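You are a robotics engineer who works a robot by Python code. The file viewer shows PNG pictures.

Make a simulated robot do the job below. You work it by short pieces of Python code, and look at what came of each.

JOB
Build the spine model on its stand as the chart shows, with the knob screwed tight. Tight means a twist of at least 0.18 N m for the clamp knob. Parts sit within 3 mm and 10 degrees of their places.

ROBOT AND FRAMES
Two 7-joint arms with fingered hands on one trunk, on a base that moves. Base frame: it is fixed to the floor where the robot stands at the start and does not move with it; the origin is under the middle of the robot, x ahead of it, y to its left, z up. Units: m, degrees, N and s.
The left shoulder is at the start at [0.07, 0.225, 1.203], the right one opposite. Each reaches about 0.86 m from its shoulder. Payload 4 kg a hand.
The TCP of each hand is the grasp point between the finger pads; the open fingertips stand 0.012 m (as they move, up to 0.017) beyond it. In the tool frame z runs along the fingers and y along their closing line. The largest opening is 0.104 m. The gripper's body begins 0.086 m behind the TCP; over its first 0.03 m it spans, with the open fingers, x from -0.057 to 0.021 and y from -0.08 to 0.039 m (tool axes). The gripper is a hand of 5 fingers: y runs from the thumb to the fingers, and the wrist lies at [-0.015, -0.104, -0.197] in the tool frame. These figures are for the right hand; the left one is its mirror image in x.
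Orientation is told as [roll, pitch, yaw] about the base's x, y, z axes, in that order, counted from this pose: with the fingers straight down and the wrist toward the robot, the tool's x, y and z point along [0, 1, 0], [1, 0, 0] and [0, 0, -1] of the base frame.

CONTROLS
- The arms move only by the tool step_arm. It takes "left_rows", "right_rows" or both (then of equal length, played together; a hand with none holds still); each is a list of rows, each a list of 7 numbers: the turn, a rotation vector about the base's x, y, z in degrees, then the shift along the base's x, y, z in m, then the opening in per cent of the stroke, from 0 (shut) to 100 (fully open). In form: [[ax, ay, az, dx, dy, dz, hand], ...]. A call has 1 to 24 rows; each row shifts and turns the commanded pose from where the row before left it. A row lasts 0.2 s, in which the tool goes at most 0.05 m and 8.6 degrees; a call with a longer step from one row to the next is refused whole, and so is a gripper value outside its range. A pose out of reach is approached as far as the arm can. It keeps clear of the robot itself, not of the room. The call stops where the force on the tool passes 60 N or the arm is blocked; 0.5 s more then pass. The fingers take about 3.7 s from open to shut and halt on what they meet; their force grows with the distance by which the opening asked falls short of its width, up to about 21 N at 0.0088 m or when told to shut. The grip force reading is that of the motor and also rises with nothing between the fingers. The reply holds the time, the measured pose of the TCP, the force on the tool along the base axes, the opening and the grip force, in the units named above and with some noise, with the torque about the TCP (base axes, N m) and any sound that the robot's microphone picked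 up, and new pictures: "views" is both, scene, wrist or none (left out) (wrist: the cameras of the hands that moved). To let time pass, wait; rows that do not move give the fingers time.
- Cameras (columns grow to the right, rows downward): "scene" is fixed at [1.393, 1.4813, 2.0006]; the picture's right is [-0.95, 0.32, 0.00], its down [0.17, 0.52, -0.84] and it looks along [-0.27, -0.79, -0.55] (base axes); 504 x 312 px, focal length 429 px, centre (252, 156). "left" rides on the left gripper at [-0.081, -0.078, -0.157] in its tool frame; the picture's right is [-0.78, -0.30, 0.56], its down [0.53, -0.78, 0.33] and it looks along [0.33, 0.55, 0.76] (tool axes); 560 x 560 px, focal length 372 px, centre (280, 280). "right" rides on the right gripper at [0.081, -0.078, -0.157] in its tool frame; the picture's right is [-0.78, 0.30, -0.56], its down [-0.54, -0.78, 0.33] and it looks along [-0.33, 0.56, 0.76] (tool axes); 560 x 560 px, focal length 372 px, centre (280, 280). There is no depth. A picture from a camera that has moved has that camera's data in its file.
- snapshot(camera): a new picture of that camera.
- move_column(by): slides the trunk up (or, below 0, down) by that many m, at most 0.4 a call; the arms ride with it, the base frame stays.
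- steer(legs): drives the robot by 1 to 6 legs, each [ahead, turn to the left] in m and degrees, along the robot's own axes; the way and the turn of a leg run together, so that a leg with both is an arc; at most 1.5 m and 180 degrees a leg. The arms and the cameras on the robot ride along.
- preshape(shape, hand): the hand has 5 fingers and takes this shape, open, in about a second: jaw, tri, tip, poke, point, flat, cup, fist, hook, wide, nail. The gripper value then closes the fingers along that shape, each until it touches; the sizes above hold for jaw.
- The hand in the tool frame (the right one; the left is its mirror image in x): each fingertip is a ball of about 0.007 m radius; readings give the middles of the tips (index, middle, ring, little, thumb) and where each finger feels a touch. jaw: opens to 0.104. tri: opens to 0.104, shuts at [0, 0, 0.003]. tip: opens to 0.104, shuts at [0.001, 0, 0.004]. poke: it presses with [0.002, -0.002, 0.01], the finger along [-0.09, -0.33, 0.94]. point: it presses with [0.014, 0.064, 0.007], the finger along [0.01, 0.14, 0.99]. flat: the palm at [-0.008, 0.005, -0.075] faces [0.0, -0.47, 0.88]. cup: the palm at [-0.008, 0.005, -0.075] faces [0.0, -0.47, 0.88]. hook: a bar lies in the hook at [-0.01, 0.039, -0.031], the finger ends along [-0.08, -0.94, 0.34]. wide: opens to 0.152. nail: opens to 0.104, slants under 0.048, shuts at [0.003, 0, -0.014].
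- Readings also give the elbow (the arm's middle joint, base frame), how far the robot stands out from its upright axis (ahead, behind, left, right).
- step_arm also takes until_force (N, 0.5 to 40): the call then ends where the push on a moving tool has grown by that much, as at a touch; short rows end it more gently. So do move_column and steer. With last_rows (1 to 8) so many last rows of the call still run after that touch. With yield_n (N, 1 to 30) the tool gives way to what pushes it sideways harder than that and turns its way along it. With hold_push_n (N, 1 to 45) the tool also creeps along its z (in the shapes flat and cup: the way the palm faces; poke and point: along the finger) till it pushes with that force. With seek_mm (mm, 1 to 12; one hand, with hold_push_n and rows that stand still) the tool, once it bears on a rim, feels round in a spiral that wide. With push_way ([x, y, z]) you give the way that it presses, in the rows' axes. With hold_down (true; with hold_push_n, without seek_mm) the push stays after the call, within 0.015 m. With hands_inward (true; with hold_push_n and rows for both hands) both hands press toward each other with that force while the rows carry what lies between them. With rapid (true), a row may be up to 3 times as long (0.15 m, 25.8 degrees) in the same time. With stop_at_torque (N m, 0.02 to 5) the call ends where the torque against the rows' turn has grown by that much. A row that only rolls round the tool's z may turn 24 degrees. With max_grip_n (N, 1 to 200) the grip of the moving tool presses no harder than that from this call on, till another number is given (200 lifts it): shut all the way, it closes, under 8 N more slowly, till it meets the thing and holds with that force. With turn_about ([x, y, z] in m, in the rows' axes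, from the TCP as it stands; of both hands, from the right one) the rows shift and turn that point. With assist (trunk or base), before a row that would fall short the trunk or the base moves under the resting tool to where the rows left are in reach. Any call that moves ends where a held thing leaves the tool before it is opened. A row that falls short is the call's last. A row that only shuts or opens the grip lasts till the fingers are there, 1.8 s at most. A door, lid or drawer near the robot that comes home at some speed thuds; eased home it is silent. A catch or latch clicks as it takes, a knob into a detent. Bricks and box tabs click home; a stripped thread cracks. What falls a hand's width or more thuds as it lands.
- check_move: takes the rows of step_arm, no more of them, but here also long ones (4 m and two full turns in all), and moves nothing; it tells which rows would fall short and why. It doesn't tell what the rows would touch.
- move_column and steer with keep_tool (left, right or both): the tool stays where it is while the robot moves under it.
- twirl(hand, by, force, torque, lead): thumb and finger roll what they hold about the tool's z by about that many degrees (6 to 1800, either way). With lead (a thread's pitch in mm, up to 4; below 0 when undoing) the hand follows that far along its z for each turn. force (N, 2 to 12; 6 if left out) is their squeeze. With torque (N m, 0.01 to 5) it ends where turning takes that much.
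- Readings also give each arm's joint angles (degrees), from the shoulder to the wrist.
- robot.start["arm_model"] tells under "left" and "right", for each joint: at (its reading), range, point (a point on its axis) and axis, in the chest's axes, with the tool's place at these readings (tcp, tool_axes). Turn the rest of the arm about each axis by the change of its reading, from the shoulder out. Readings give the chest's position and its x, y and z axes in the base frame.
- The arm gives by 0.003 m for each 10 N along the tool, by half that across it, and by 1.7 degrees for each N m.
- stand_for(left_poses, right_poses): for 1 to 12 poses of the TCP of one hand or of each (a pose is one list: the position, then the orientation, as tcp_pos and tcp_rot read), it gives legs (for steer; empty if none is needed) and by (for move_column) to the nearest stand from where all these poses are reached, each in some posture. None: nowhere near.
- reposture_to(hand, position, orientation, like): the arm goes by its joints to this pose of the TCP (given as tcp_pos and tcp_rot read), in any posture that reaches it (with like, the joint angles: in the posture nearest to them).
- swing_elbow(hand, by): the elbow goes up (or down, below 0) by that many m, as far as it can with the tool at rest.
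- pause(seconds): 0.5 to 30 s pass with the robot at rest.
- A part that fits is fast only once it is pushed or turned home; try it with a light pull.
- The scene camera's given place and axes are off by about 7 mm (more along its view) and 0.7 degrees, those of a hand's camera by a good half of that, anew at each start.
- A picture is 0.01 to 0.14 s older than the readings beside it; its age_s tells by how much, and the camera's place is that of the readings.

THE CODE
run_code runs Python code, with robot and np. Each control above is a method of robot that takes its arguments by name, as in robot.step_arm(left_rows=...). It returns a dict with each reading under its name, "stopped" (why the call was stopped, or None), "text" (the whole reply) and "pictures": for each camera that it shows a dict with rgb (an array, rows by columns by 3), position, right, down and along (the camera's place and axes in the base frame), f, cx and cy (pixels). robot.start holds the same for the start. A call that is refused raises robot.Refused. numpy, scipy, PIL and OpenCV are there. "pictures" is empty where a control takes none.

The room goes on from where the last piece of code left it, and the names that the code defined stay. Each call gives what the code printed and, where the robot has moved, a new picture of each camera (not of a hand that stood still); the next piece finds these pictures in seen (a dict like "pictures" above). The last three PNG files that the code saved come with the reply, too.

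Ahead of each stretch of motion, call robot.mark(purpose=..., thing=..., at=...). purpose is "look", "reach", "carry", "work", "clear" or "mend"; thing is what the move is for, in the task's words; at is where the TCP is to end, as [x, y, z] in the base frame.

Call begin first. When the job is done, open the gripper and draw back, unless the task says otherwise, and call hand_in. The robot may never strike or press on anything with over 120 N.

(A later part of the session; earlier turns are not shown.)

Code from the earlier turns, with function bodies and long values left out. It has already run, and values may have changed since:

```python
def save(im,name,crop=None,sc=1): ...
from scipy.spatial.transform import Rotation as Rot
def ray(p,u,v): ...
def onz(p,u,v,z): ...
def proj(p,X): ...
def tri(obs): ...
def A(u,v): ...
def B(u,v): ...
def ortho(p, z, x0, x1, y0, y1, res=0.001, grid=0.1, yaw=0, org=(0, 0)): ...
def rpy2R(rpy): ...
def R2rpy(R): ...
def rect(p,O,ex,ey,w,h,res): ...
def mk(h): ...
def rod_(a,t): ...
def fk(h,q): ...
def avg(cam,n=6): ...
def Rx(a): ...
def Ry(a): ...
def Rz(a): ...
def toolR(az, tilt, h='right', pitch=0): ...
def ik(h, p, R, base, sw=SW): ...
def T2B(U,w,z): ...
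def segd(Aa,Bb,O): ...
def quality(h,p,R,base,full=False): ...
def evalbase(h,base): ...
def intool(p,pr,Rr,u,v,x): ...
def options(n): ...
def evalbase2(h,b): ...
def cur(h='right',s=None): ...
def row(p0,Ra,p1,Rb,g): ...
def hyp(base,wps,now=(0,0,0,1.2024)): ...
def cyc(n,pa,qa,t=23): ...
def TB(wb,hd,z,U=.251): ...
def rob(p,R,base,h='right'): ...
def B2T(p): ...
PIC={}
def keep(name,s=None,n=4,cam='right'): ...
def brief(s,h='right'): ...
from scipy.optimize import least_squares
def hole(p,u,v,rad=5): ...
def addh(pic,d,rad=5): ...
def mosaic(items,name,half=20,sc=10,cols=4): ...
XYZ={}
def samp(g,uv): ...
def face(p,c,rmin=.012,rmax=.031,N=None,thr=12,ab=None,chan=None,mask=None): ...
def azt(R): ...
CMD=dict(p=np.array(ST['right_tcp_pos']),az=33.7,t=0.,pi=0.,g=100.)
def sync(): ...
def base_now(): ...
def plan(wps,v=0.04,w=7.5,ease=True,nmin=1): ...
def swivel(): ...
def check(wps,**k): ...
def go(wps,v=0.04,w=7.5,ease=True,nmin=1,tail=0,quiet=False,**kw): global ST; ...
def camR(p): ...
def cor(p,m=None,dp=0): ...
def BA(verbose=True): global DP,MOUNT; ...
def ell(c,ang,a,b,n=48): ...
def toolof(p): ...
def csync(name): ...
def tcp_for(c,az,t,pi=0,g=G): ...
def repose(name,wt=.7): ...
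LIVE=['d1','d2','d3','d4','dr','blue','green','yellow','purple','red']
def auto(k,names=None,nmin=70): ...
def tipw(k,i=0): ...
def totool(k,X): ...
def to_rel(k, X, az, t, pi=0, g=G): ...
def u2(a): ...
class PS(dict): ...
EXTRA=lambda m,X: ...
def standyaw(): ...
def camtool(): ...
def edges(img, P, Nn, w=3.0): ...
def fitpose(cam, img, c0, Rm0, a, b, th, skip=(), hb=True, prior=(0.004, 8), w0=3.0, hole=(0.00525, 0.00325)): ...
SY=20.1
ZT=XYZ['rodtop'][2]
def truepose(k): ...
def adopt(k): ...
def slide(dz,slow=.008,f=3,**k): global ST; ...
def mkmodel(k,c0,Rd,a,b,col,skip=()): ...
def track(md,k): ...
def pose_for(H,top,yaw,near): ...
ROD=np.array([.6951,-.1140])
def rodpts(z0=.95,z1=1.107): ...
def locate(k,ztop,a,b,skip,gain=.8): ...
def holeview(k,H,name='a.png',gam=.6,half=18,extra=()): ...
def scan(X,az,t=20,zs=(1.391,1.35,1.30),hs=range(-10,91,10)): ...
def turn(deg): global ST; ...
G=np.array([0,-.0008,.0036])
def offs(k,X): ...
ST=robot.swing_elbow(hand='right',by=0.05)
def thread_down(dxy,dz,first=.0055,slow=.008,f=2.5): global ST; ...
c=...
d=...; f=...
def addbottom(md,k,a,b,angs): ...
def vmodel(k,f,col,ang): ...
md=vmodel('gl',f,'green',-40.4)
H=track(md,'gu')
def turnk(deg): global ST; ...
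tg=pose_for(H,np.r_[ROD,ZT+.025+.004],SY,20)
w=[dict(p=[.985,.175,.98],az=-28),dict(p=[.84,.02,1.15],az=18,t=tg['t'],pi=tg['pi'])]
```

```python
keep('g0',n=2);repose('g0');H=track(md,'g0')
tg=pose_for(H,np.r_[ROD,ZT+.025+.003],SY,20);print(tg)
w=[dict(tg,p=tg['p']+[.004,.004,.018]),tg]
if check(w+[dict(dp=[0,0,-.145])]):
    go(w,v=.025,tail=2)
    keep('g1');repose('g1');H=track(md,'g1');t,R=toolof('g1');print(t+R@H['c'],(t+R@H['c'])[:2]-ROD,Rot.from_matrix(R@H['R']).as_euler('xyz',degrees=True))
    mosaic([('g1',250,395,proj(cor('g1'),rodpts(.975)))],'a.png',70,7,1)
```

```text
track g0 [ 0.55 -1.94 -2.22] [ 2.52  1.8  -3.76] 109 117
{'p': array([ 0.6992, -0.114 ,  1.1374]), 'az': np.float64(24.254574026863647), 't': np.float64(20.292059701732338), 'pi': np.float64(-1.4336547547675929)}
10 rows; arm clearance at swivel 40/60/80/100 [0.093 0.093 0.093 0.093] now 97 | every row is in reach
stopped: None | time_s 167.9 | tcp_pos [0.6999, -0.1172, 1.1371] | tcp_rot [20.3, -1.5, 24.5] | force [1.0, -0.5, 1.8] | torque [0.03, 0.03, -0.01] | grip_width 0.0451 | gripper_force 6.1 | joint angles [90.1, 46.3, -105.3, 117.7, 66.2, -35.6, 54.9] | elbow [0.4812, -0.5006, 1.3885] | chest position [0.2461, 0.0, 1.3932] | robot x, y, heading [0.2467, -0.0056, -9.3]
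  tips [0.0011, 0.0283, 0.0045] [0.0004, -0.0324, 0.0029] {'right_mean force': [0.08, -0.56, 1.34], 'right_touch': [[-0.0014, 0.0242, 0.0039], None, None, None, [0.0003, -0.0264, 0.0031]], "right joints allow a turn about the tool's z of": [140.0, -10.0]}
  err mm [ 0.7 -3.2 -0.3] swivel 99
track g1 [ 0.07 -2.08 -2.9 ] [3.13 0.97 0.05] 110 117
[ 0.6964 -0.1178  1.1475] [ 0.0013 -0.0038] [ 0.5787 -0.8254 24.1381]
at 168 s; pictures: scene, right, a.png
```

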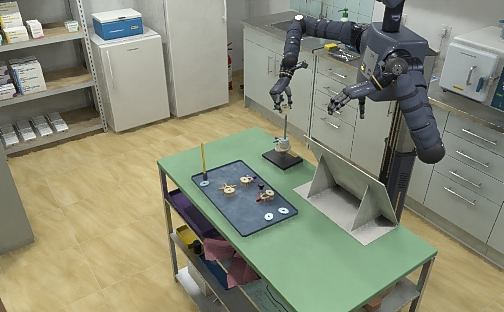

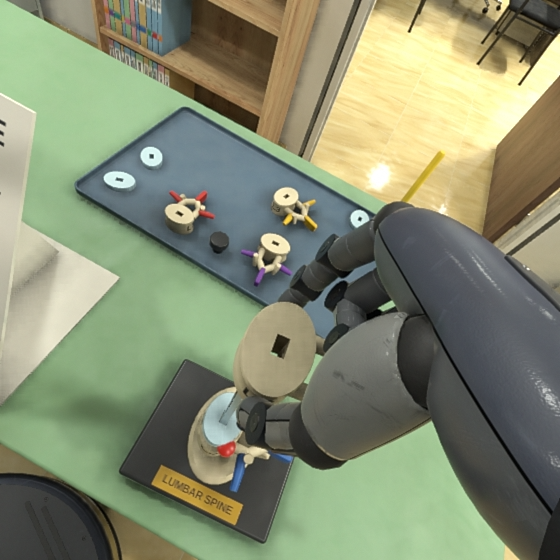

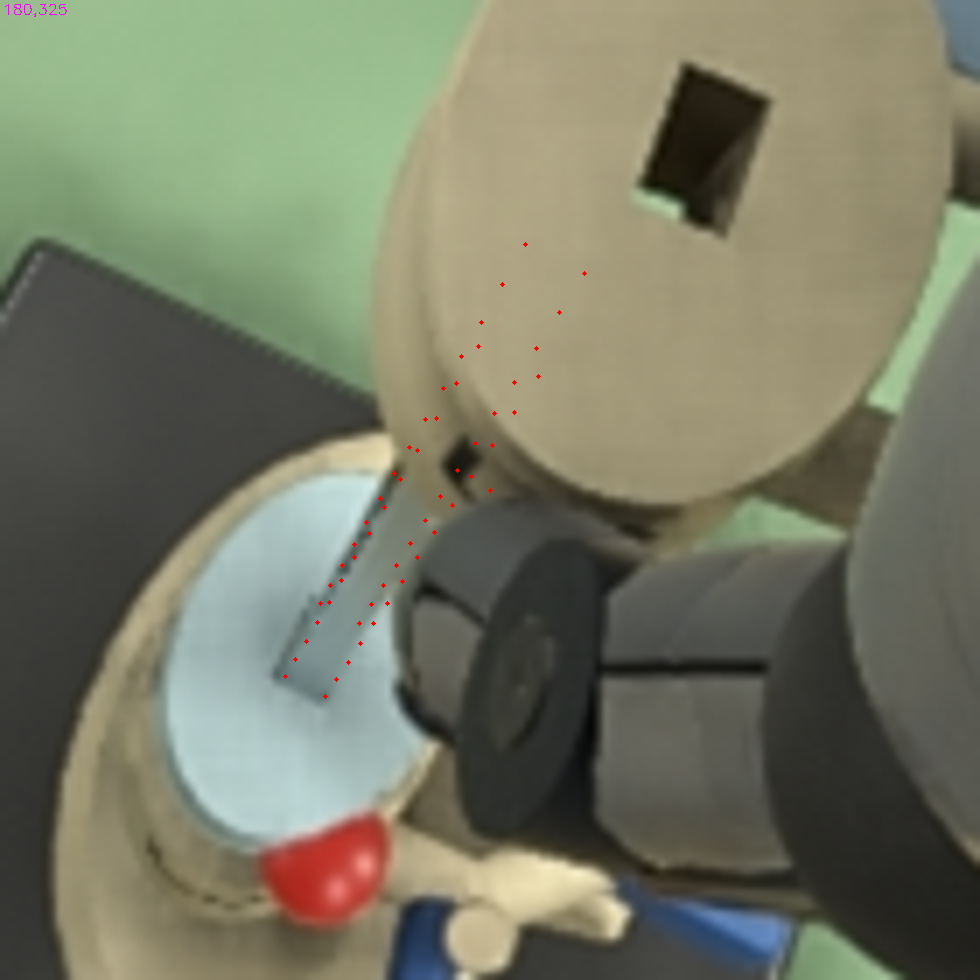

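```python
def track(md,k):
    cam=camtool();img=PIC[k]['rgb'];M,T=md['M'],md['T'];x=np.r_[md['x'][:6],0]
    outer=((np.abs(M[:,2])<.002)|(M[:,2]<-.02))&(np.hypot(M[:,0],M[:,1])>.012)
    def PR(x,M): return proj(cam,md['c']+x[:3]+M@(md['R']@Rot.from_rotvec(x[3:6]).as_matrix()).T)
    for w in (5,4,3,2,1.5,1.2):
        P_=PR(x,M);D=PR(x,M+T*1e-4)-P_;D/=np.linalg.norm(D,axis=1)[:,None];Nn=np.c_[-D[:,1],D[:,0]]
        E,g,ok=edges(img,P_+Nn*(x[6]*outer)[:,None],Nn,w);ok&=g>5
        s=least_squares(lambda x:np.r_[(np.sum((PR(x,M[ok])-E[ok])*Nn[ok],1)+x[6]*outer[ok])/.25,x[:3]@md['R']/[.002,.001,.0002],x[3:6]/.03,x[6]/.3],x,loss='cauchy',f_scale=1.5 if w<3 else 4,x_scale=[.001]*3+[.03]*3+[1]);x=s.x
    md['x']=x;H=dict(c=md['c']+x[:3],R=md['R']@Rot.from_rotvec(x[3:6]).as_matrix(),uv=PR(x,M),cuv=PR(x,np.zeros(3)))
    print('track',k,(x[:3]*1000).round(2),np.degrees(x[3:6]).round(2),'bias',x[6].round(2),int((np.abs(s.fun[:-7])<2).sum()),len(M));return H
def where(k,H):
    t,R=truepose(k);X=t+R@H['c'];print('part top',X,'off mm',((X[:2]-ROD)*1000).round(1),'rpy',Rot.from_matrix(R@H['R']).as_euler('xyz',degrees=True).round(1));return X
md['x']=np.zeros(6)
for k in('gu','g0','g1'): H=track(md,k)
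where('g1',H)
go([dict(dp=[0,0,.003]),dict(dp=[-.0012,.0034,.0005],az=22)],v=.002,ease=False,tail=2)
keep('g2');repose('g2');H=track(md,'g2');where('g2',H)
mosaic([('g2',250,380,np.r_[H['uv'],proj(cor('g2'),rodpts(.975))])],'a.png',85,6,1)
```

```text
track gu [-0.47 -1.05 -0.28] [ 2.1   1.29 -0.33] bias 0.38 113 117
track g0 [-0.45 -1.01 -0.24] [ 2.39  1.84 -3.66] bias 0.62 110 117
track g1 [-1.14 -0.96 -0.56] [3.04 1.06 0.05] bias 0.7 107 117
part top [ 0.6976 -0.1176  1.1449] off mm [ 2.5 -3.6] rpy [ 0.5 -0.7 24.1]
stopped: None | time_s 169.2 | tcp_pos [0.6987, -0.1119, 1.1394] | tcp_rot [20.3, -1.4, 22.0] | force [0.0, 0.0, 0.1] | torque [0.01, -0.01, -0.02] | grip_width 0.0451 | gripper_force 6.0 | joint angles [89.4, 45.8, -104.1, 119.1, 62.1, -38.1, 60.8] | elbow [0.4801, -0.4932, 1.3855] | chest position [0.2464, -0.0001, 1.3931] | robot x, y, heading [0.2467, -0.0056, -9.3]
  tips [0.0011, 0.0283, 0.0045] [0.0004, -0.0324, 0.0029] {'right_mean force': [-0.04, -0.38, -0.58], 'right_touch': [[-0.0012, 0.0242, 0.0037], None, None, None, [-0.0005, -0.0266, 0.0033]], "right joints allow a turn about the tool's z of": [130.0, -10.0]}
  err mm [ 0.7 -1.3 -1.5] swivel 98
track g2 [-0.76 -0.98 -0.37] [ 2.11  1.16 -0.27] bias 0.62 113 117
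part top [ 0.6957 -0.1115  1.1472] off mm [0.6 2.5] rpy [-0.4 -0.4 21.4]
at 169 s; pictures: scene, right, a.png
```

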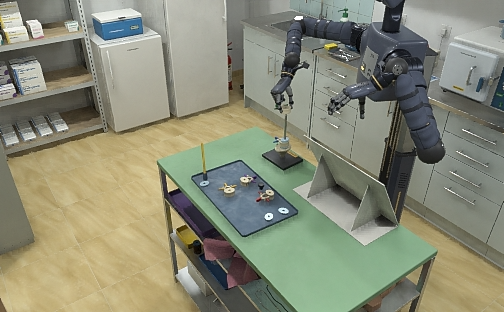

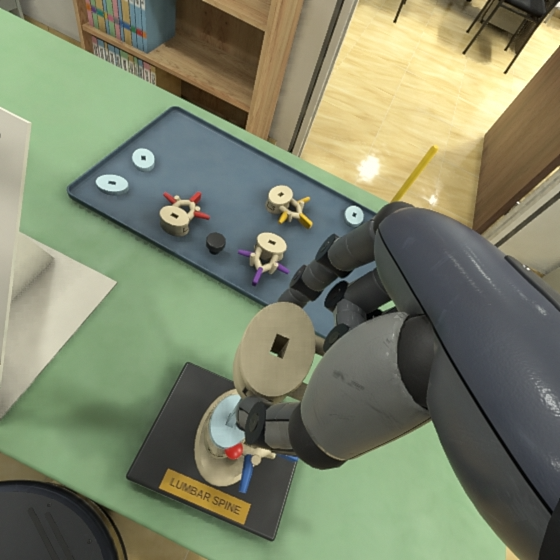

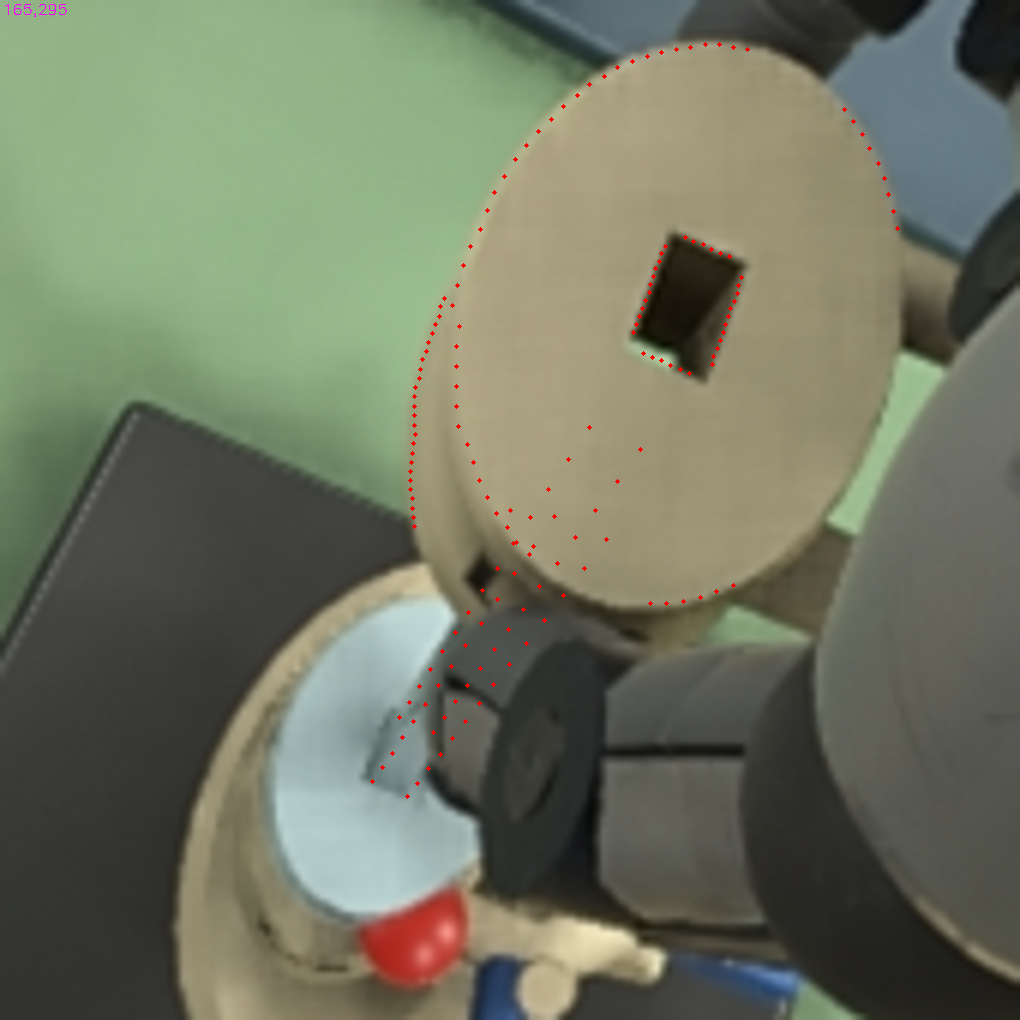

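```python
def look(k,n=2):
    keep(k,n=n);repose(k);H=track(md,k);return H,where(k,H)
go([dict(dp=[-.0004,-.0018,-.001],az=21)],ease=False,tail=2,quiet=True)
H,X=look('g3');e=np.r_[X[:2]-ROD,0]
if abs(e@u2(SY+90))<.0009 and abs(e@u2(SY))<.002:
    sv={k:CMD[k] for k in('az','t','pi')}
    go([dict(dp=-.5*e+[0,0,-.001]),dict(dp=[0,0,-(X[2]-.001-1.1355)])],v=.0016,ease=False,until_force=2);CMD.update(sv)
    H,X=look('g4',4);holeview('g4',H)
```

```text
track g3 [-0.59 -0.72 -0.27] [ 2.48  1.97 -2.17] bias 0.61 115 117
part top [ 0.695  -0.1118  1.1463] off mm [-0.1  2.2] rpy [ 0.1  0.4 18.6]
at 170 s; pictures: scene
```

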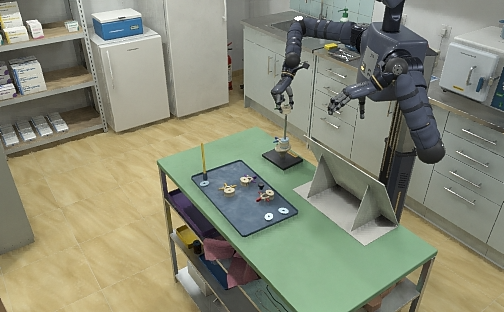

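```python
brief(ST);print(repose('g3'),repose('g2'),CMD)
go([dict(dp=[.0002,-.0018,0])],ease=False,tail=2)
H,X=look('g3b');e=np.r_[X[:2]-ROD,0]
if abs(e@u2(SY+90))<.0009 and abs(e@u2(SY))<.002:
    sv={k:CMD[k] for k in('az','t','pi')}
    go([dict(dp=-.5*e+[0,0,-.001]),dict(dp=[0,0,-(X[2]-.001-1.1355)])],v=.0016,ease=False,until_force=2);CMD.update(sv)
    H,X=look('g4',4);holeview('g4',H)
```

```text
stopped: None | time_s 169.9 | tcp_pos [0.6979, -0.1119, 1.1383] | tcp_rot [20.4, -1.3, 21.1] | force [-0.1, 0.3, -0.8] | torque [0.0, -0.01, 0.0] | grip_width 0.0442 | gripper_force 6.3 | joint angles [88.9, 46.0, -103.8, 119.5, 60.6, -38.7, 62.6] | elbow [0.4811, -0.4933, 1.3874] | chest position [0.2463, -0.0002, 1.3931] | robot x, y, heading [0.2467, -0.0056, -9.3]
  tips [-0.0004, 0.0295, 0.0033] [0.0015, -0.0323, 0.003] {'right_mean force': [-0.51, 0.11, -0.76], 'right_touch': [[-0.0009, 0.024, 0.004], None, None, None, [0.002, -0.0273, 0.0034]], "right joints allow a turn about the tool's z of": [130.0, -10.0]}
(array([-0.8, -0.6,  1.1]), array([0.11, 0.06, 0.12])) (array([-0.3,  1.3,  0.5]), array([-0.02,  0.17,  0.06])) {'p': array([ 0.6976, -0.1124,  1.1399]), 'az': np.float64(21.0), 't': np.float64(20.292059701732338), 'pi': np.float64(-1.4336547547675929), 'g': 0.0}
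stopped: None | time_s 170.6 | tcp_pos [0.697, -0.1154, 1.1382] | tcp_rot [20.5, -1.3, 21.0] | force [0.9, -0.6, -0.6] | torque [0.03, 0.02, 0.0] | grip_width 0.044 | gripper_force 6.5 | joint angles [89.0, 46.3, -103.9, 119.4, 61.0, -38.5, 62.1] | elbow [0.4801, -0.4972, 1.3843] | chest position [0.2463, -0.0002, 1.3931] | robot x, y, heading [0.2467, -0.0056, -9.3]
  tips [-0.0004, 0.0295, 0.0033] [0.0009, -0.0317, 0.0021] {'right_mean force': [-0.14, -0.23, -0.14], 'right_touch': [[-0.001, 0.0248, 0.0042], None, None, None, [0.0005, -0.027, 0.0028]], "right joints allow a turn about the tool's z of": [130.0, -10.0]}
  err mm [-0.8 -1.2 -1.7] swivel 98
track g3b [-0.57 -0.71 -0.24] [ 2.47  2.12 -2.54] bias 0.63 116 117
part top [ 0.6948 -0.1149  1.146 ] off mm [-0.3 -0.9] rpy [ 0.1  0.5 18. ]
stopped: None | time_s 172.5 | tcp_pos [0.698, -0.115, 1.1298] | tcp_rot [20.4, -1.3, 21.0] | force [-0.4, 0.7, 0.2] | torque [0.02, -0.01, -0.01] | grip_width 0.044 | gripper_force 5.9 | joint angles [87.6, 46.2, -104.1, 119.0, 59.3, -37.9, 62.4] | elbow [0.4781, -0.4946, 1.3767] | chest position [0.2462, 0.0002, 1.3931] | robot x, y, heading [0.2467, -0.0056, -9.3]
  tips [-0.0004, 0.0295, 0.0033] [0.0009, -0.0317, 0.0021] {'right_touch': [[-0.0008, 0.0242, 0.0037], None, None, None, [0.0005, -0.0261, 0.0028]], "right joints allow a turn about the tool's z of": [170.0, -10.0]}
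  err mm [ 0.1 -1.3  0.4] swivel 97
track g4 [-1.19 -0.61 -0.55] [ 5.14  2.46 -2.03] bias 0.82 112 117
part top [ 0.6958 -0.1149  1.1373] off mm [ 0.7 -0.9] rpy [ 2.7  0.9 18.6]
stud top rel. to part top -18.0 part [ 0.6958 -0.1149  1.1373] [ 2.7  0.9 18.6]
at 173 s; pictures: scene, right, a.png
```

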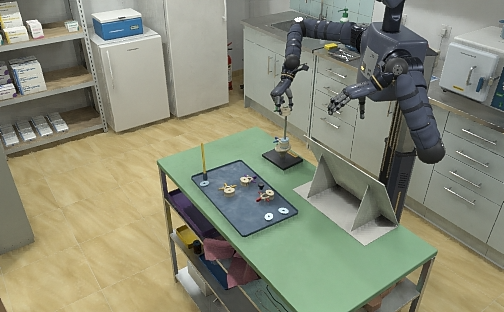

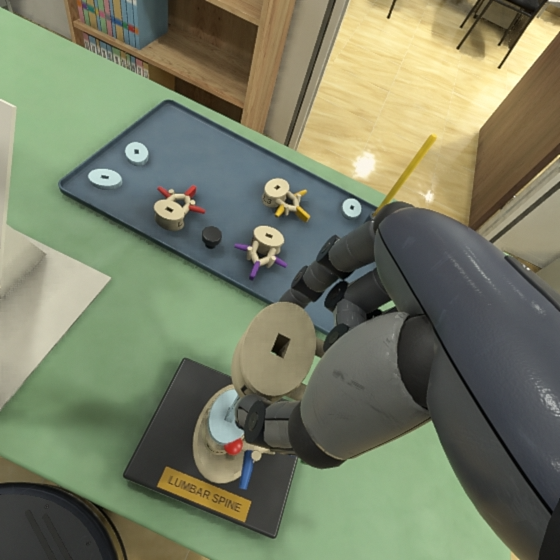

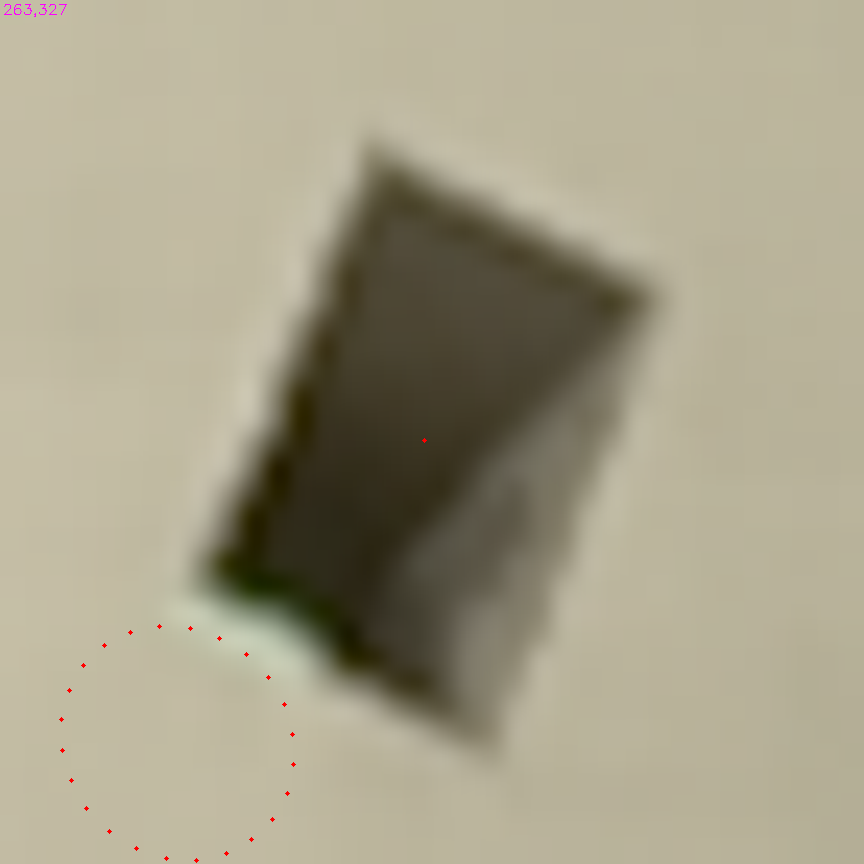

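```python
sv={k:CMD[k] for k in('az','t','pi')};sv['az']=21.8
go([dict(dp=[-.0004,.0006,-.0015],az=21.8),dict(dp=[0,0,-.009])],v=.0011,ease=False,until_force=2.5);CMD.update(sv)
H,X=look('g5',4);holeview('g5',H)
```

```text
stopped: stopped in row 10 (right hand): the force on the tool changed by as much as was asked; the commanded pose now lies on the row's line, as far along as the tool got | time_s 174.9 | tcp_pos [0.6977, -0.1138, 1.1201] | tcp_rot [20.4, -1.2, 21.6] | force [-1.7, 0.3, -1.1] | torque [0.0, 0.04, -0.01] | grip_width 0.0448 | gripper_force 6.1 | joint angles [86.5, 45.9, -104.3, 118.4, 58.6, -37.2, 61.9] | elbow [0.4766, -0.496, 1.374] | chest position [0.2459, -0.0002, 1.3931] | robot x, y, heading [0.2467, -0.0056, -9.3]
  tips [-0.0005, 0.0286, 0.0039] [-0.0001, -0.0336, 0.0033] {'right_touch': [[-0.0014, 0.0228, 0.0037], None, None, None, [0.0, -0.0278, 0.003]], "right joints allow a turn about the tool's z of": [130.0, -10.0], 'stopped in row 10 (right hand)': "the force on the tool changed by as much as was asked; the commanded pose now lies on the row's line, as far along as the tool got"}
  err mm [ 0.2 -0.7  1.2] swivel 97
track g5 [-1.04 -1.79 -0.51] [ 3.7   0.98 -1.01] bias 0.49 111 117
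part top [ 0.694  -0.1142  1.128 ] off mm [-1.1 -0.2] rpy [ 1.3 -0.5 20.2]
stud top rel. to part top -8.7 part [ 0.694  -0.1142  1.128 ] [ 1.3 -0.5 20.2]
at 175 s; pictures: scene, right, a.png
```

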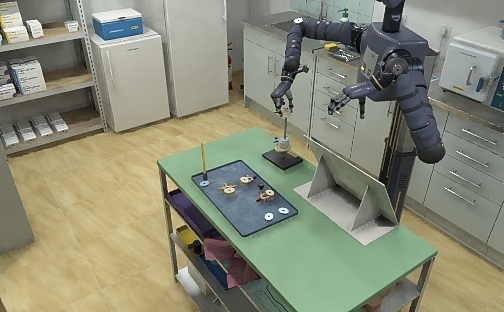

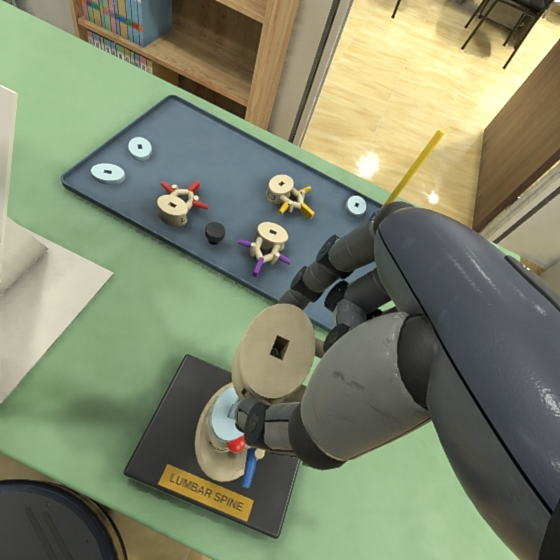

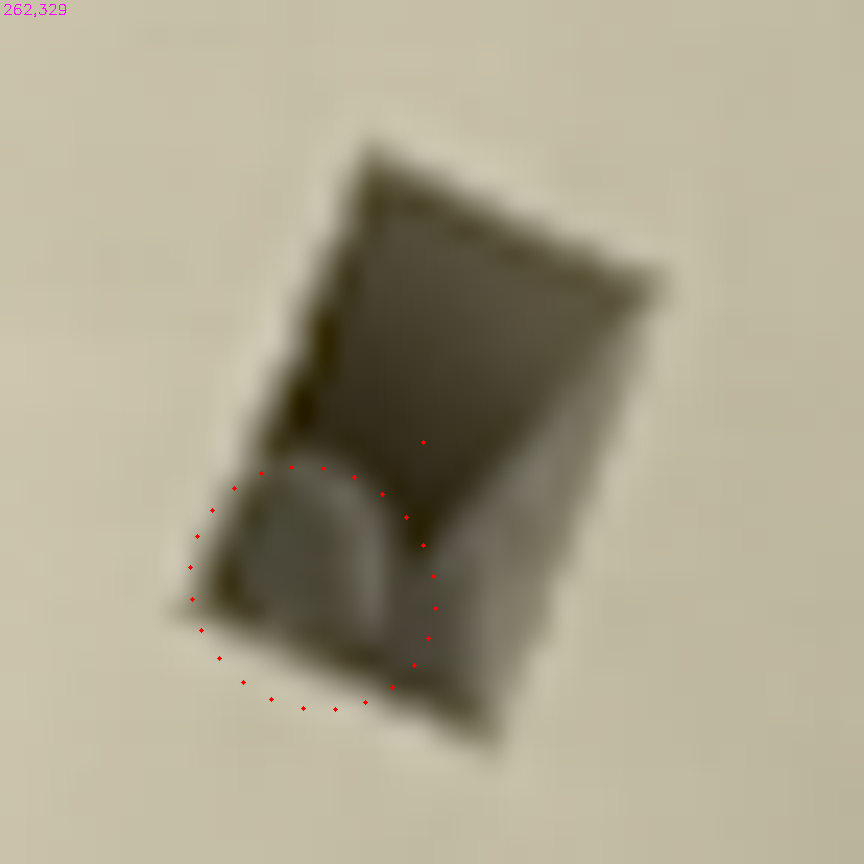

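```python
thread_down(-.0011*u2(SY)+.0003*u2(SY+90),X[2]-1.0066+.003,first=.003,f=3.5)
H,X=look('g6');print(swivel())
```

```text
15 rows
stopped: None | time_s 181.7 | tcp_pos [0.6963, -0.1146, 0.9992] | tcp_rot [20.3, -1.3, 21.6] | force [-0.7, 0.6, 2.4] | torque [-0.03, 0.09, 0.0] | grip_width 0.0448 | gripper_force 6.1 | joint angles [69.3, 41.8, -105.0, 107.2, 40.9, -28.9, 65.1] | elbow [0.4803, -0.476, 1.2992] | chest position [0.2468, 0.0007, 1.3944] | robot x, y, heading [0.2467, -0.0056, -9.3]
  tips [-0.0005, 0.0286, 0.0039] [0.0009, -0.0329, 0.0026] {'right_touch': [[-0.0007, 0.0227, 0.0037], None, None, None, [0.0015, -0.0268, 0.0026]], "right joints allow a turn about the tool's z of": [140.0, -30.0]}
track g6 [-0.56 -1.45 -0.24] [ 6.3   1.48 -4.34] bias 0.62 94 117
part top [ 0.6934 -0.1144  1.007 ] off mm [-1.7 -0.4] rpy [ 3.9 -0.  16.8]
96
at 182 s; pictures: scene, right
```

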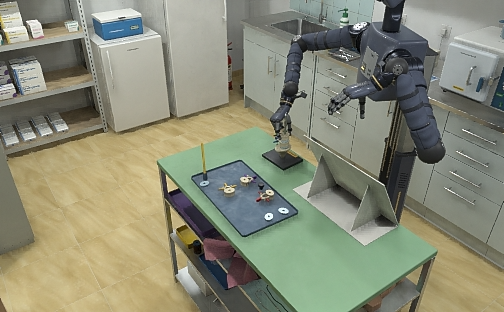

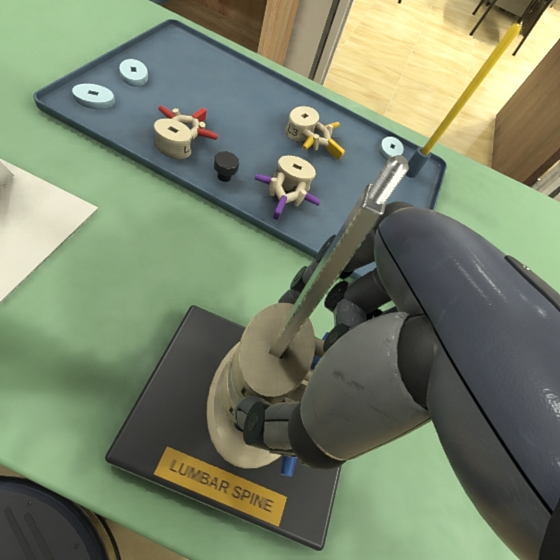

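```python
b=base_now()
def scanl(X,az,t=20,zs=(1.394,),hs=range(-70,61,10)):
    R=toolR(az,t,'left')
    for z in zs: print('  ',[(h,int(v[0]),v[1]) for h in hs for v in [rob(np.array(X)-R@G,R,(b[0],b[1],h,z),'left')] if v[0]>-5])
for n,az in [('d3',-50.2),('d3',-140.2),('yellow',1),('purple',-67.8),('d4',52.6),('d4',-37.4),('d2',16.5),('red',-75.5),('red',104.5)]:
    print(n,az);scanl(XYZ[n]-[0,0,0 if n[0]=='d' else .01],az)
print('knob');scanl([.875,.07,.885],-30,0);print('nerve');scanl([1.089,-.079,1.045],-10,0)
for az in (20,-70,-160):
    print('place',az);scanl(np.r_[ROD,1.145],az);scanl(np.r_[ROD,1.02],az)
print(ST['left_tcp_pos'],ST['left_tcp_rot'],ST['left_joint angles'],ST['left_elbow'])
```

```text
d3 -50.2
   [(-70, 0, (119, 41)), (-60, 0, (119, 52)), (-50, 1, (110, 57)), (-40, 2, (110, 59)), (-30, 3, (110, 57)), (-20, 3, (110, 52)), (-10, 0, (110, 41)), (0, -4, (110, 15))]
d3 -140.2
   [(-60, 9, (90, 27)), (-50, 10, (90, 28)), (-40, 0, (40, 18))]
yellow 1
   [(-70, 10, (110, 65)), (-60, 19, (119, 67)), (-50, 24, (119, 65)), (-40, 24, (119, 60)), (-30, 21, (119, 51)), (-20, 13, (119, 36))]
purple -67.8
   [(-70, 12, (100, 46)), (-60, 14, (100, 47)), (-50, 15, (100, 44)), (-40, 13, (100, 35))]
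d4 52.6
   [(-50, 0, (130, 89)), (-40, 1, (130, 88)), (-30, 1, (130, 85)), (-20, 3, (130, 79)), (-10, 0, (130, 71)), (0, -4, (130, 60))]
d4 -37.4
   [(-60, 4, (110, 34)), (-50, 3, (110, 42)), (-40, 3, (100, 44)), (-30, 3, (100, 41)), (-20, 4, (100, 31))]
d2 16.5
   [(-70, 29, (130, 47)), (-60, 26, (119, 44)), (-50, 17, (110, 35))]
red -75.5
   [(-70, 9, (110, 50)), (-60, 12, (110, 55)), (-50, 14, (110, 56)), (-40, 11, (110, 54)), (-30, 9, (100, 47)), (-20, 7, (100, 34))]
red 104.5
   [(-70, 10, (140, 94)), (-60, 7, (130, 93)), (-50, 8, (130, 89)), (-40, 4, (130, 84)), (-30, 2, (130, 76)), (-20, 0, (130, 65))]
knob
   [(-60, -3, (119, 98)), (-50, 6, (130, 97)), (-40, 4, (119, 94)), (-30, 4, (119, 89)), (-20, 3, (119, 81)), (-10, 1, (130, 72)), (0, -2, (130, 59))]
nerve
   [(-70, 26, (80, 75)), (-60, 46, (90, 71)), (-50, 46, (90, 64)), (-40, 34, (80, 52)), (-30, 15, (40, 33))]
place 20
   [(-40, -4, (90, 142)), (-30, 3, (100, 134)), (-20, 10, (100, 126)), (-10, 15, (100, 118)), (0, 20, (100, 110)), (10, 15, (80, 103)), (20, 6, (70, 95)), (30, -2, (70, 88))]
   [(-60, -4, (40, 142)), (-50, 1, (80, 136)), (-40, 7, (80, 130)), (-30, 10, (80, 124)), (-20, 14, (90, 116)), (-10, 19, (90, 109)), (0, 23, (80, 101)), (10, 18, (59, 94)), (20, 9, (50, 86)), (30, 0, (50, 79))]
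place -70
   [(-70, 0, (40, 138)), (-60, 0, (40, 137)), (-50, 4, (70, 133)), (-40, 10, (70, 127)), (-30, 18, (80, 119)), (-20, 26, (80, 111)), (-10, 36, (80, 101)), (0, 39, (90, 91)), (10, 25, (80, 80)), (20, 11, (80, 67)), (30, -2, (80, 53))]
   [(-70, 8, (40, 127)), (-60, 9, (80, 126)), (-50, 15, (100, 122)), (-40, 17, (100, 117)), (-30, 17, (100, 110)), (-20, 17, (100, 101)), (-10, 18, (110, 92)), (0, 20, (110, 82)), (10, 18, (100, 70)), (20, 8, (70, 56))]
place -160
   [(-70, 8, (80, 113)), (-60, 17, (90, 108)), (-50, 21, (100, 100)), (-40, 22, (100, 91)), (-30, 19, (100, 80)), (-20, 15, (100, 66)), (-10, 13, (110, 50)), (0, -3, (90, 21))]
   [(-70, 29, (100, 104)), (-60, 30, (100, 99)), (-50, 30, (100, 91)), (-40, 28, (100, 82)), (-30, 25, (100, 70)), (-20, 21, (100, 55)), (-10, 12, (90, 34))]
[0.6439, 0.3018, 1.3089] [0.8, -11.8, -19.7] [-1.7, 55.1, 52.9, 143.9, 81.3, -102.8, 18.5] [0.4062, 0.4852, 1.2205]
at 182 s; pictures: none, as the robot has not moved
```

```python
w=[dict(dp=-.008*u2(110)+[0,0,.03]),dict(p=[.725,-.17,1.075],az=14,g=50),dict(p=[.80,-.275,1.15],az=-6,t=20,pi=0,g=41)]
if check([dict(g=61)]+w):
    robot.mark(purpose="clear",thing="green vertebra L4",at=[.725,-.17,1.075])
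    go([dict(g=61,dp=[0,0,.0005])],quiet=True)
    robot.mark(purpose="reach",thing="third disc",at=[0.841,0.246,0.877])
    go(w)
    keep('after_g',n=2);repose('after_g')
    if not ST['stopped'] and ST['right_tcp_pos'][2]>1.14 and ST['right_elbow'][2]>1.25:
        turn(47)
        keep('d3v',n=2);repose('d3v');auto('d3v',['d3','d4'])
        c=XYZ['d3']
        w=[dict(p=tcp_for(c+[0,-.004,.08],39.7,20,0,G),az=39.7,t=20,pi=0),dict(p=tcp_for(c+[0,0,.013],39.7,20,0,G))]
        check(w+[dict(dp=[0,0,-.014])])
        print(quality('right',tcp_for(c,39.7,20),toolR(39.7,20),base_now(),True)[9:17].round(3))
```

```text
8 rows; arm clearance at swivel 40/60/80/100 [0.096 0.096 0.096 0.096] now 96 | every row is in reach
stopped: None | time_s 185.1 | tcp_pos [0.8024, -0.2758, 1.1538] | tcp_rot [20.1, 0.1, -6.2] | force [0.4, -0.2, 1.1] | torque [0.01, 0.01, 0.01] | grip_width 0.0425 | gripper_force 0.2 | joint angles [91.6, 54.5, -102.9, 102.8, 67.8, -40.9, 62.7] | elbow [0.4408, -0.5221, 1.3971] | chest position [0.2475, 0.0002, 1.3937] | robot x, y, heading [0.2467, -0.0056, -9.3]
  tips [-0.0003, 0.0288, 0.0043] [0.0001, -0.0296, 0.0025] {"right joints allow a turn about the tool's z of": [160.0, -20.0]}
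  err mm [ 2.4 -0.8  3.8] swivel 99
stopped: None | time_s 187.8 | tcp_pos [0.8269, 0.2168, 1.1523] | tcp_rot [20.0, -0.1, 40.9] | force [0.3, 0.3, 0.9] | torque [-0.01, 0.03, 0.0] | grip_width 0.0427 | gripper_force 0.0 | joint angles [91.5, 54.4, -102.8, 102.7, 67.7, -40.9, 62.6] | elbow [0.7614, -0.2145, 1.3941] | chest position [0.2477, -0.0001, 1.3937] | robot x, y, heading [0.2447, -0.0019, 37.3]
  tips [-0.0003, 0.0288, 0.0043] [0.0001, -0.0296, 0.0025] {}
  base [ 0.2477 -0.0001 37.3855  1.3937]
d3v d3 [0.8395 0.2469 0.8736] -50.9 [21.88 16.36] 117
d3v d4 [0.9084 0.2623 0.8736] 54.7 [21.85 16.55] 110
8 rows; arm clearance at swivel 40/60/80/100 [-0.021 -0.025  0.013  0.047] now 98 | every row is in reach
[[  70.      40.296   31.049  -64.191   64.142   48.918  -28.262   37.747   46.142   -0.008    1.177]
 [  80.      45.992   32.812  -75.783   64.142   50.068  -24.098   45.794   46.142    0.014    1.197]
 [  90.      52.075   33.552  -87.693   64.142   49.721  -19.906   55.196   46.142    0.036    1.219]
 [ 100.      58.224   33.221  -99.658   64.142   46.78   -15.808   67.077   46.142    0.049    1.24 ]
 [ 110.      64.104   31.843 -111.4     64.142   38.947  -12.052   83.764   35.6      0.048    1.26 ]
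 [ 120.      69.431   29.501 -122.698   64.142   22.019   -9.21   109.491   24.302    0.046    1.28 ]
 [ 130.      74.014   26.328 -133.423   64.142   -5.151   -8.368  145.433   13.577    0.044    1.297]
 [ 140.      77.758   22.475 -143.549   64.142  -29.397  -10.06   178.459   -6.459    0.041    1.312]]
at 188 s; pictures: scene, right, left
```

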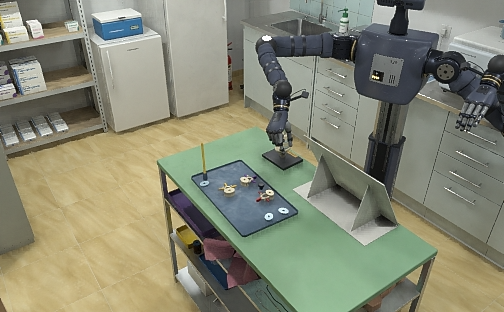

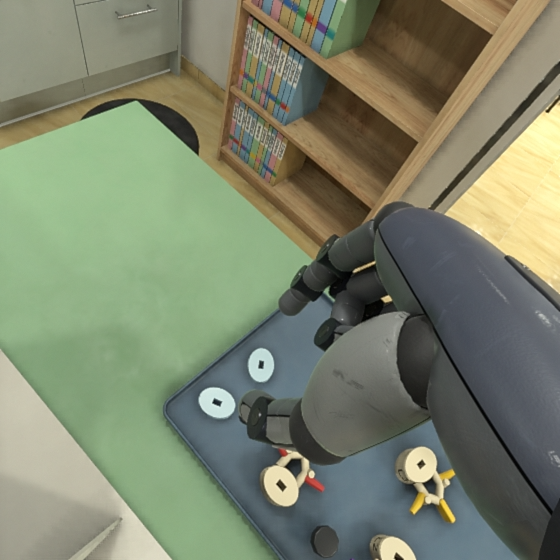

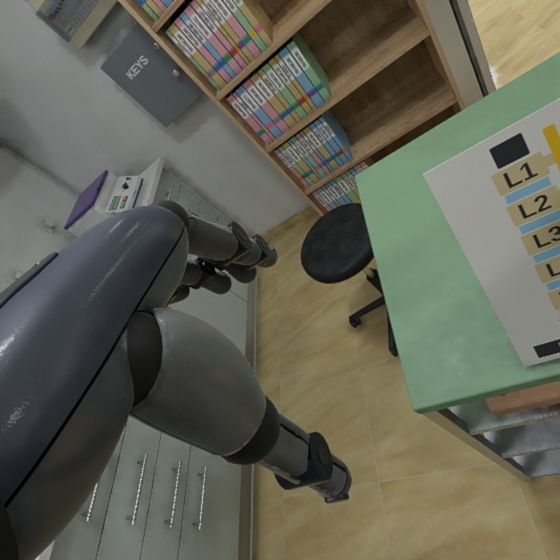

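```python
go(w,v=.035)
keep('d3h',n=2);repose('d3h');f=face(cor('d3h'),c);print(f['c'],f['ang'],f['ab'],f['n'],f['cuv'])
def offs2(k,X,g=np.array([-.0004,-.0010,.0035])):
    t,R=toolof(k);d=np.r_[(X-(t+R@g))[:2],0];print('offset mm: along y %.2f, along x %.2f'%(d@u2(CMD['az'])*1000,d@u2(CMD['az']+90)*1000));return d
d=offs2('d3h',f['c'])
if np.linalg.norm(d)<.005 and not ST['stopped'] and swivel()>95:
    sv={k:CMD[k] for k in('az','t','pi')}
    go([dict(dp=d*.7+[0,0,.8795-ST['right_tcp_pos'][2]])],v=.004,ease=False,tail=1)
    keep('d3l',n=2);repose('d3l');f=face(cor('d3l'),c);print(f['c'],f['ang'],f['ab'],f['n'],f['cuv']);d=offs2('d3l',f['c'])
```

```text
stopped: None | time_s 190.1 | tcp_pos [0.8432, 0.2487, 0.89] | tcp_rot [20.1, 0.4, 39.8] | force [-0.8, 0.6, 1.7] | torque [0.0, 0.01, 0.02] | grip_width 0.0427 | gripper_force 0.1 | joint angles [62.3, 33.8, -104.7, 66.0, 48.1, -15.4, 70.1] | elbow [0.7394, -0.1202, 1.2573] | chest position [0.2471, 0.0006, 1.3942] | robot x, y, heading [0.2447, -0.0019, 37.2]
  tips [-0.0003, 0.0288, 0.0043] [0.0001, -0.0296, 0.0025] {"right joints allow a turn about the tool's z of": [100.0, -60.0]}
  err mm [1.3 2.1 0. ] swivel 104
[0.8397 0.2482 0.8736] -50.11997052703525 [21.6578 16.1543] 119 (np.float64(267.35072515885), np.float64(360.69428667119394))
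offset mm: along y -1.49, along x 0.98
stopped: None | time_s 191.0 | tcp_pos [0.8412, 0.2451, 0.8796] | tcp_rot [19.9, 0.4, 39.8] | force [1.1, -0.9, -0.1] | torque [0.0, 0.02, 0.02] | grip_width 0.0427 | gripper_force 0.2 | joint angles [60.9, 33.0, -104.2, 64.2, 47.4, -14.5, 70.1] | elbow [0.7367, -0.1157, 1.2495] | chest position [0.2472, 0.0004, 1.3942] | robot x, y, heading [0.2447, -0.0019, 37.2]
  tips [-0.0003, 0.0288, 0.0043] [0.0001, -0.0296, 0.0025] {"right joints allow a turn about the tool's z of": [100.0, -50.0]}
  err mm [ 0.5 -1.3  0.1] swivel 104
[0.8389 0.2461 0.8736] -50.34972187536579 [21.532  16.1629] 117 (np.float64(272.11378738015446), np.float64(352.2211912931573))
offset mm: along y -0.27, along x 1.14
at 191 s; pictures: scene, right
```

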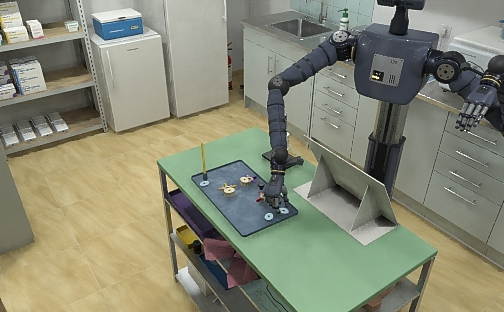

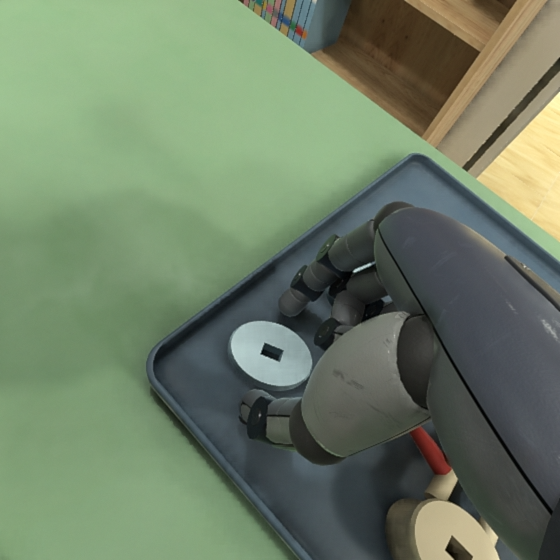

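```python
go([dict(dp=d*.5+[0,0,-.0025])],tail=2,hold_push_n=4,push_way=[0,0,-1])
keep('d3t',n=1);repose('d3t');f=face(cor('d3t'),c);print(f['cuv']);d=offs2('d3t',f['c'])
if abs(d@u2(CMD['az']+90))<.0016 and ST.get('right_touch'):
    go([dict(g=0)],tail=3,hold_push_n=4,push_way=[0,0,-1],max_grip_n=5)
    robot.mark(purpose="carry",thing="third disc",at=[0.695,-0.114,1.019])
    go([dict(dp=[0,0,.010])],v=.0035,ease=False,tail=1)
    keep('d3u',n=3);repose('d3u')
    Rd=toolof('d3t')[1].T@Rz(-50.3);SKS=[(90,22),(270,35),(-20,25)]
    H=fitpose(camtool(),PIC['d3u']['rgb'],np.array([-.0003,-.0015,.0033]),Rd,.0216,.0162,.009,skip=SKS);print(H['c'],H['x'],H['n'],H['cuv'])
    mosaic([('d3u',*H['cuv'],H['uv'])],'a.png',70,5,1)
```

```text
stopped: None | time_s 191.9 | tcp_pos [0.8417, 0.2455, 0.8765] | tcp_rot [20.1, 0.2, 39.7] | force [-0.1, -1.1, 5.7] | torque [-0.06, 0.08, 0.05] | grip_width 0.043 | gripper_force 0.0 | joint angles [60.6, 32.4, -104.4, 63.1, 47.9, -13.8, 69.7] | elbow [0.7312, -0.1124, 1.2508] | chest position [0.2448, -0.0008, 1.3945] | robot x, y, heading [0.2447, -0.0019, 37.2]
  tips [0.0004, 0.0282, 0.0044] [0.0001, -0.0296, 0.0025] {'right_mean force': [0.06, -0.65, 4.37], 'right_touch': [[-0.0049, 0.0296, 0.0107], None, None, None, [-0.0059, -0.0324, 0.0107]], "right joints allow a turn about the tool's z of": [100.0, -50.0]}
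  err mm [ 1.5 -1.3 -0.5] swivel 105
(np.float64(274.5017205546631), np.float64(351.31117754402163))
offset mm: along y -0.57, along x 0.48
stopped: None | time_s 193.7 | tcp_pos [0.8414, 0.2457, 0.8762] | tcp_rot [20.1, 0.1, 39.8] | force [-0.3, 0.5, 3.6] | torque [-0.02, 0.02, 0.01] | grip_width 0.0303 | gripper_force 4.7 | joint angles [60.2, 32.5, -103.8, 63.2, 47.0, -14.0, 70.0] | elbow [0.7302, -0.1152, 1.2476] | chest position [0.2451, -0.0006, 1.3945] | robot x, y, heading [0.2447, -0.0019, 37.2]
  tips [-0.001, 0.0207, 0.0042] [0.001, -0.0238, 0.0027] {'right_mean force': [-0.61, -0.19, 3.44], 'right_touch': [[-0.0009, 0.0171, 0.0046], None, None, None, [-0.0016, -0.0207, 0.0062]], "right joints allow a turn about the tool's z of": [100.0, -50.0]}
  err mm [ 1.2 -1.1 -0.8] swivel 103
stopped: None | time_s 194.8 | tcp_pos [0.8419, 0.2466, 0.8822] | tcp_rot [20.0, 0.2, 39.7] | force [0.3, -0.8, -0.4] | torque [0.0, 0.01, -0.02] | grip_width 0.0309 | gripper_force 2.8 | joint angles [60.9, 33.4, -103.4, 64.9, 47.0, -15.1, 69.9] | elbow [0.7347, -0.1183, 1.2497] | chest position [0.2458, 0.0007, 1.3939] | robot x, y, heading [0.2447, -0.0019, 37.2]
  tips [-0.0004, 0.0216, 0.0036] [-0.0001, -0.0242, 0.0027] {'right_touch': [[-0.0009, 0.0146, 0.0039], None, None, None, [-0.0017, -0.0167, 0.0026]], "right joints allow a turn about the tool's z of": [100.0, -60.0]}
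  err mm [ 1.7 -0.2 -4.8] swivel 103
[-0.001  -0.0022  0.0026] [-0.65 -0.73 -0.69 -0.08  0.8   0.58] (88, 91) [276.6411 353.2703]
at 195 s; pictures: scene, right, a.png
```

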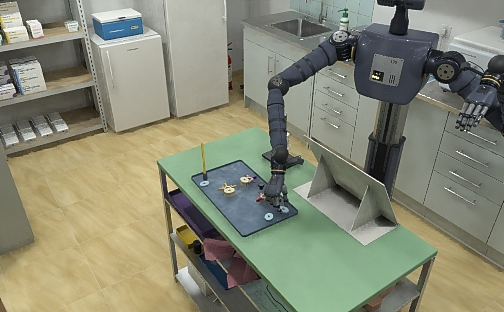

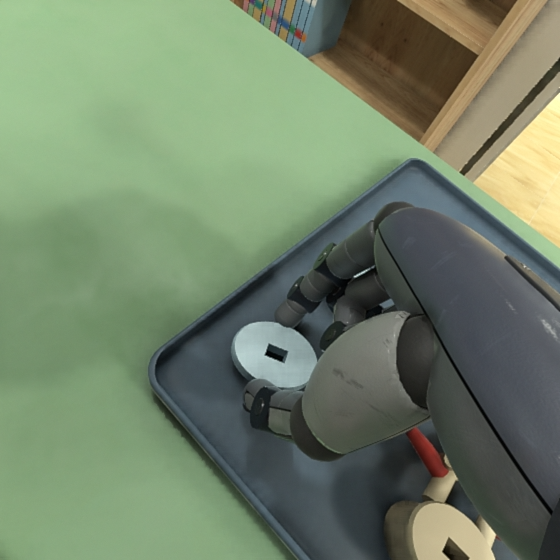

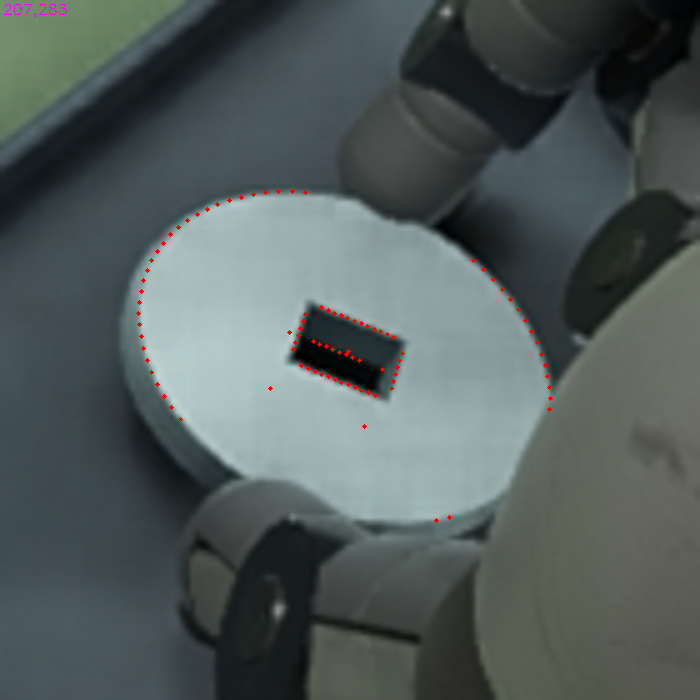

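```python
LIVE.remove('d3');CMD['p']=CMD['p']+[.001,-.0003,-.004]
def dlook(k,n=3,hb=True):
    global H
    keep(k,n=n);repose(k);F=fitpose(camtool(),PIC[k]['rgb'],H0['c'],H0['R'],.0216,.0162,.009,skip=SK,prior=(.0007,3),hb=hb)
    o,d=ray(camtool(),*F['cuv']);up=H0['R'][:,2];H=dict(H0,c=o+d*((H0['c']-o)@up)/(d@up),cuv=F['cuv']);print('disc',F['x'],F['n'],F['cuv'])
    return where(k,H)
H0=H;SK=SKS
tg=pose_for(H,np.r_[ROD,ZT+.009+.006],SY,110);tg.update(t=20.5,pi=0);print(tg)
w=[dict(p=[.845,.235,.97],az=45),dict(p=[.82,.06,1.13],az=80),dict(tg,p=tg['p']+[.004,.004,.022]),tg]
if check(w+[dict(dp=[0,0,-.12])]):
    go(w,v=.035,w=6.5,tail=2)
    X=dlook('d31');holeview('d31',H,gam=.8)
```

```text
{'p': array([ 0.6943, -0.1119,  1.137 ]), 'az': np.float64(109.54562580527974), 't': 20.5, 'pi': 0}
19 rows; arm clearance at swivel 40/60/80/100 [-0.022 -0.023  0.016  0.047] now 103 | every row is in reach
stopped: None | time_s 199.2 | tcp_pos [0.6905, -0.1102, 1.134] | tcp_rot [20.4, 0.2, 109.4] | force [0.2, 0.4, 0.1] | torque [0.03, 0.01, 0.0] | grip_width 0.03 | gripper_force 3.4 | joint angles [83.7, 98.4, -98.8, 115.2, 127.2, -72.7, -59.8] | elbow [0.6168, -0.4144, 1.3915] | chest position [0.2454, -0.0, 1.3911] | robot x, y, heading [0.2447, -0.0019, 37.2]
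  tips [-0.0004, 0.0216, 0.0036] [-0.0001, -0.0242, 0.0027] {'right_mean force': [0.1, 0.05, -0.3], 'right_touch': [[-0.0011, 0.0166, 0.0038], None, None, None, [-0.0004, -0.0181, 0.0042]], "right joints allow a turn about the tool's z of": [80.0, -140.0]}
  err mm [-3.8  1.7 -3. ] swivel 100
disc [-0.1   0.69  1.15  2.9   0.39 -1.73] (76, 91) [275.9946 352.5445]
part top [ 0.6906 -0.1129  1.1316] off mm [-4.5  1.1] rpy [-0.   1.1 20. ]
stud top rel. to part top -12.4 part [ 0.6906 -0.1129  1.1316] [-0.   1.1 20. ]
at 199 s; pictures: scene, right, a.png
```

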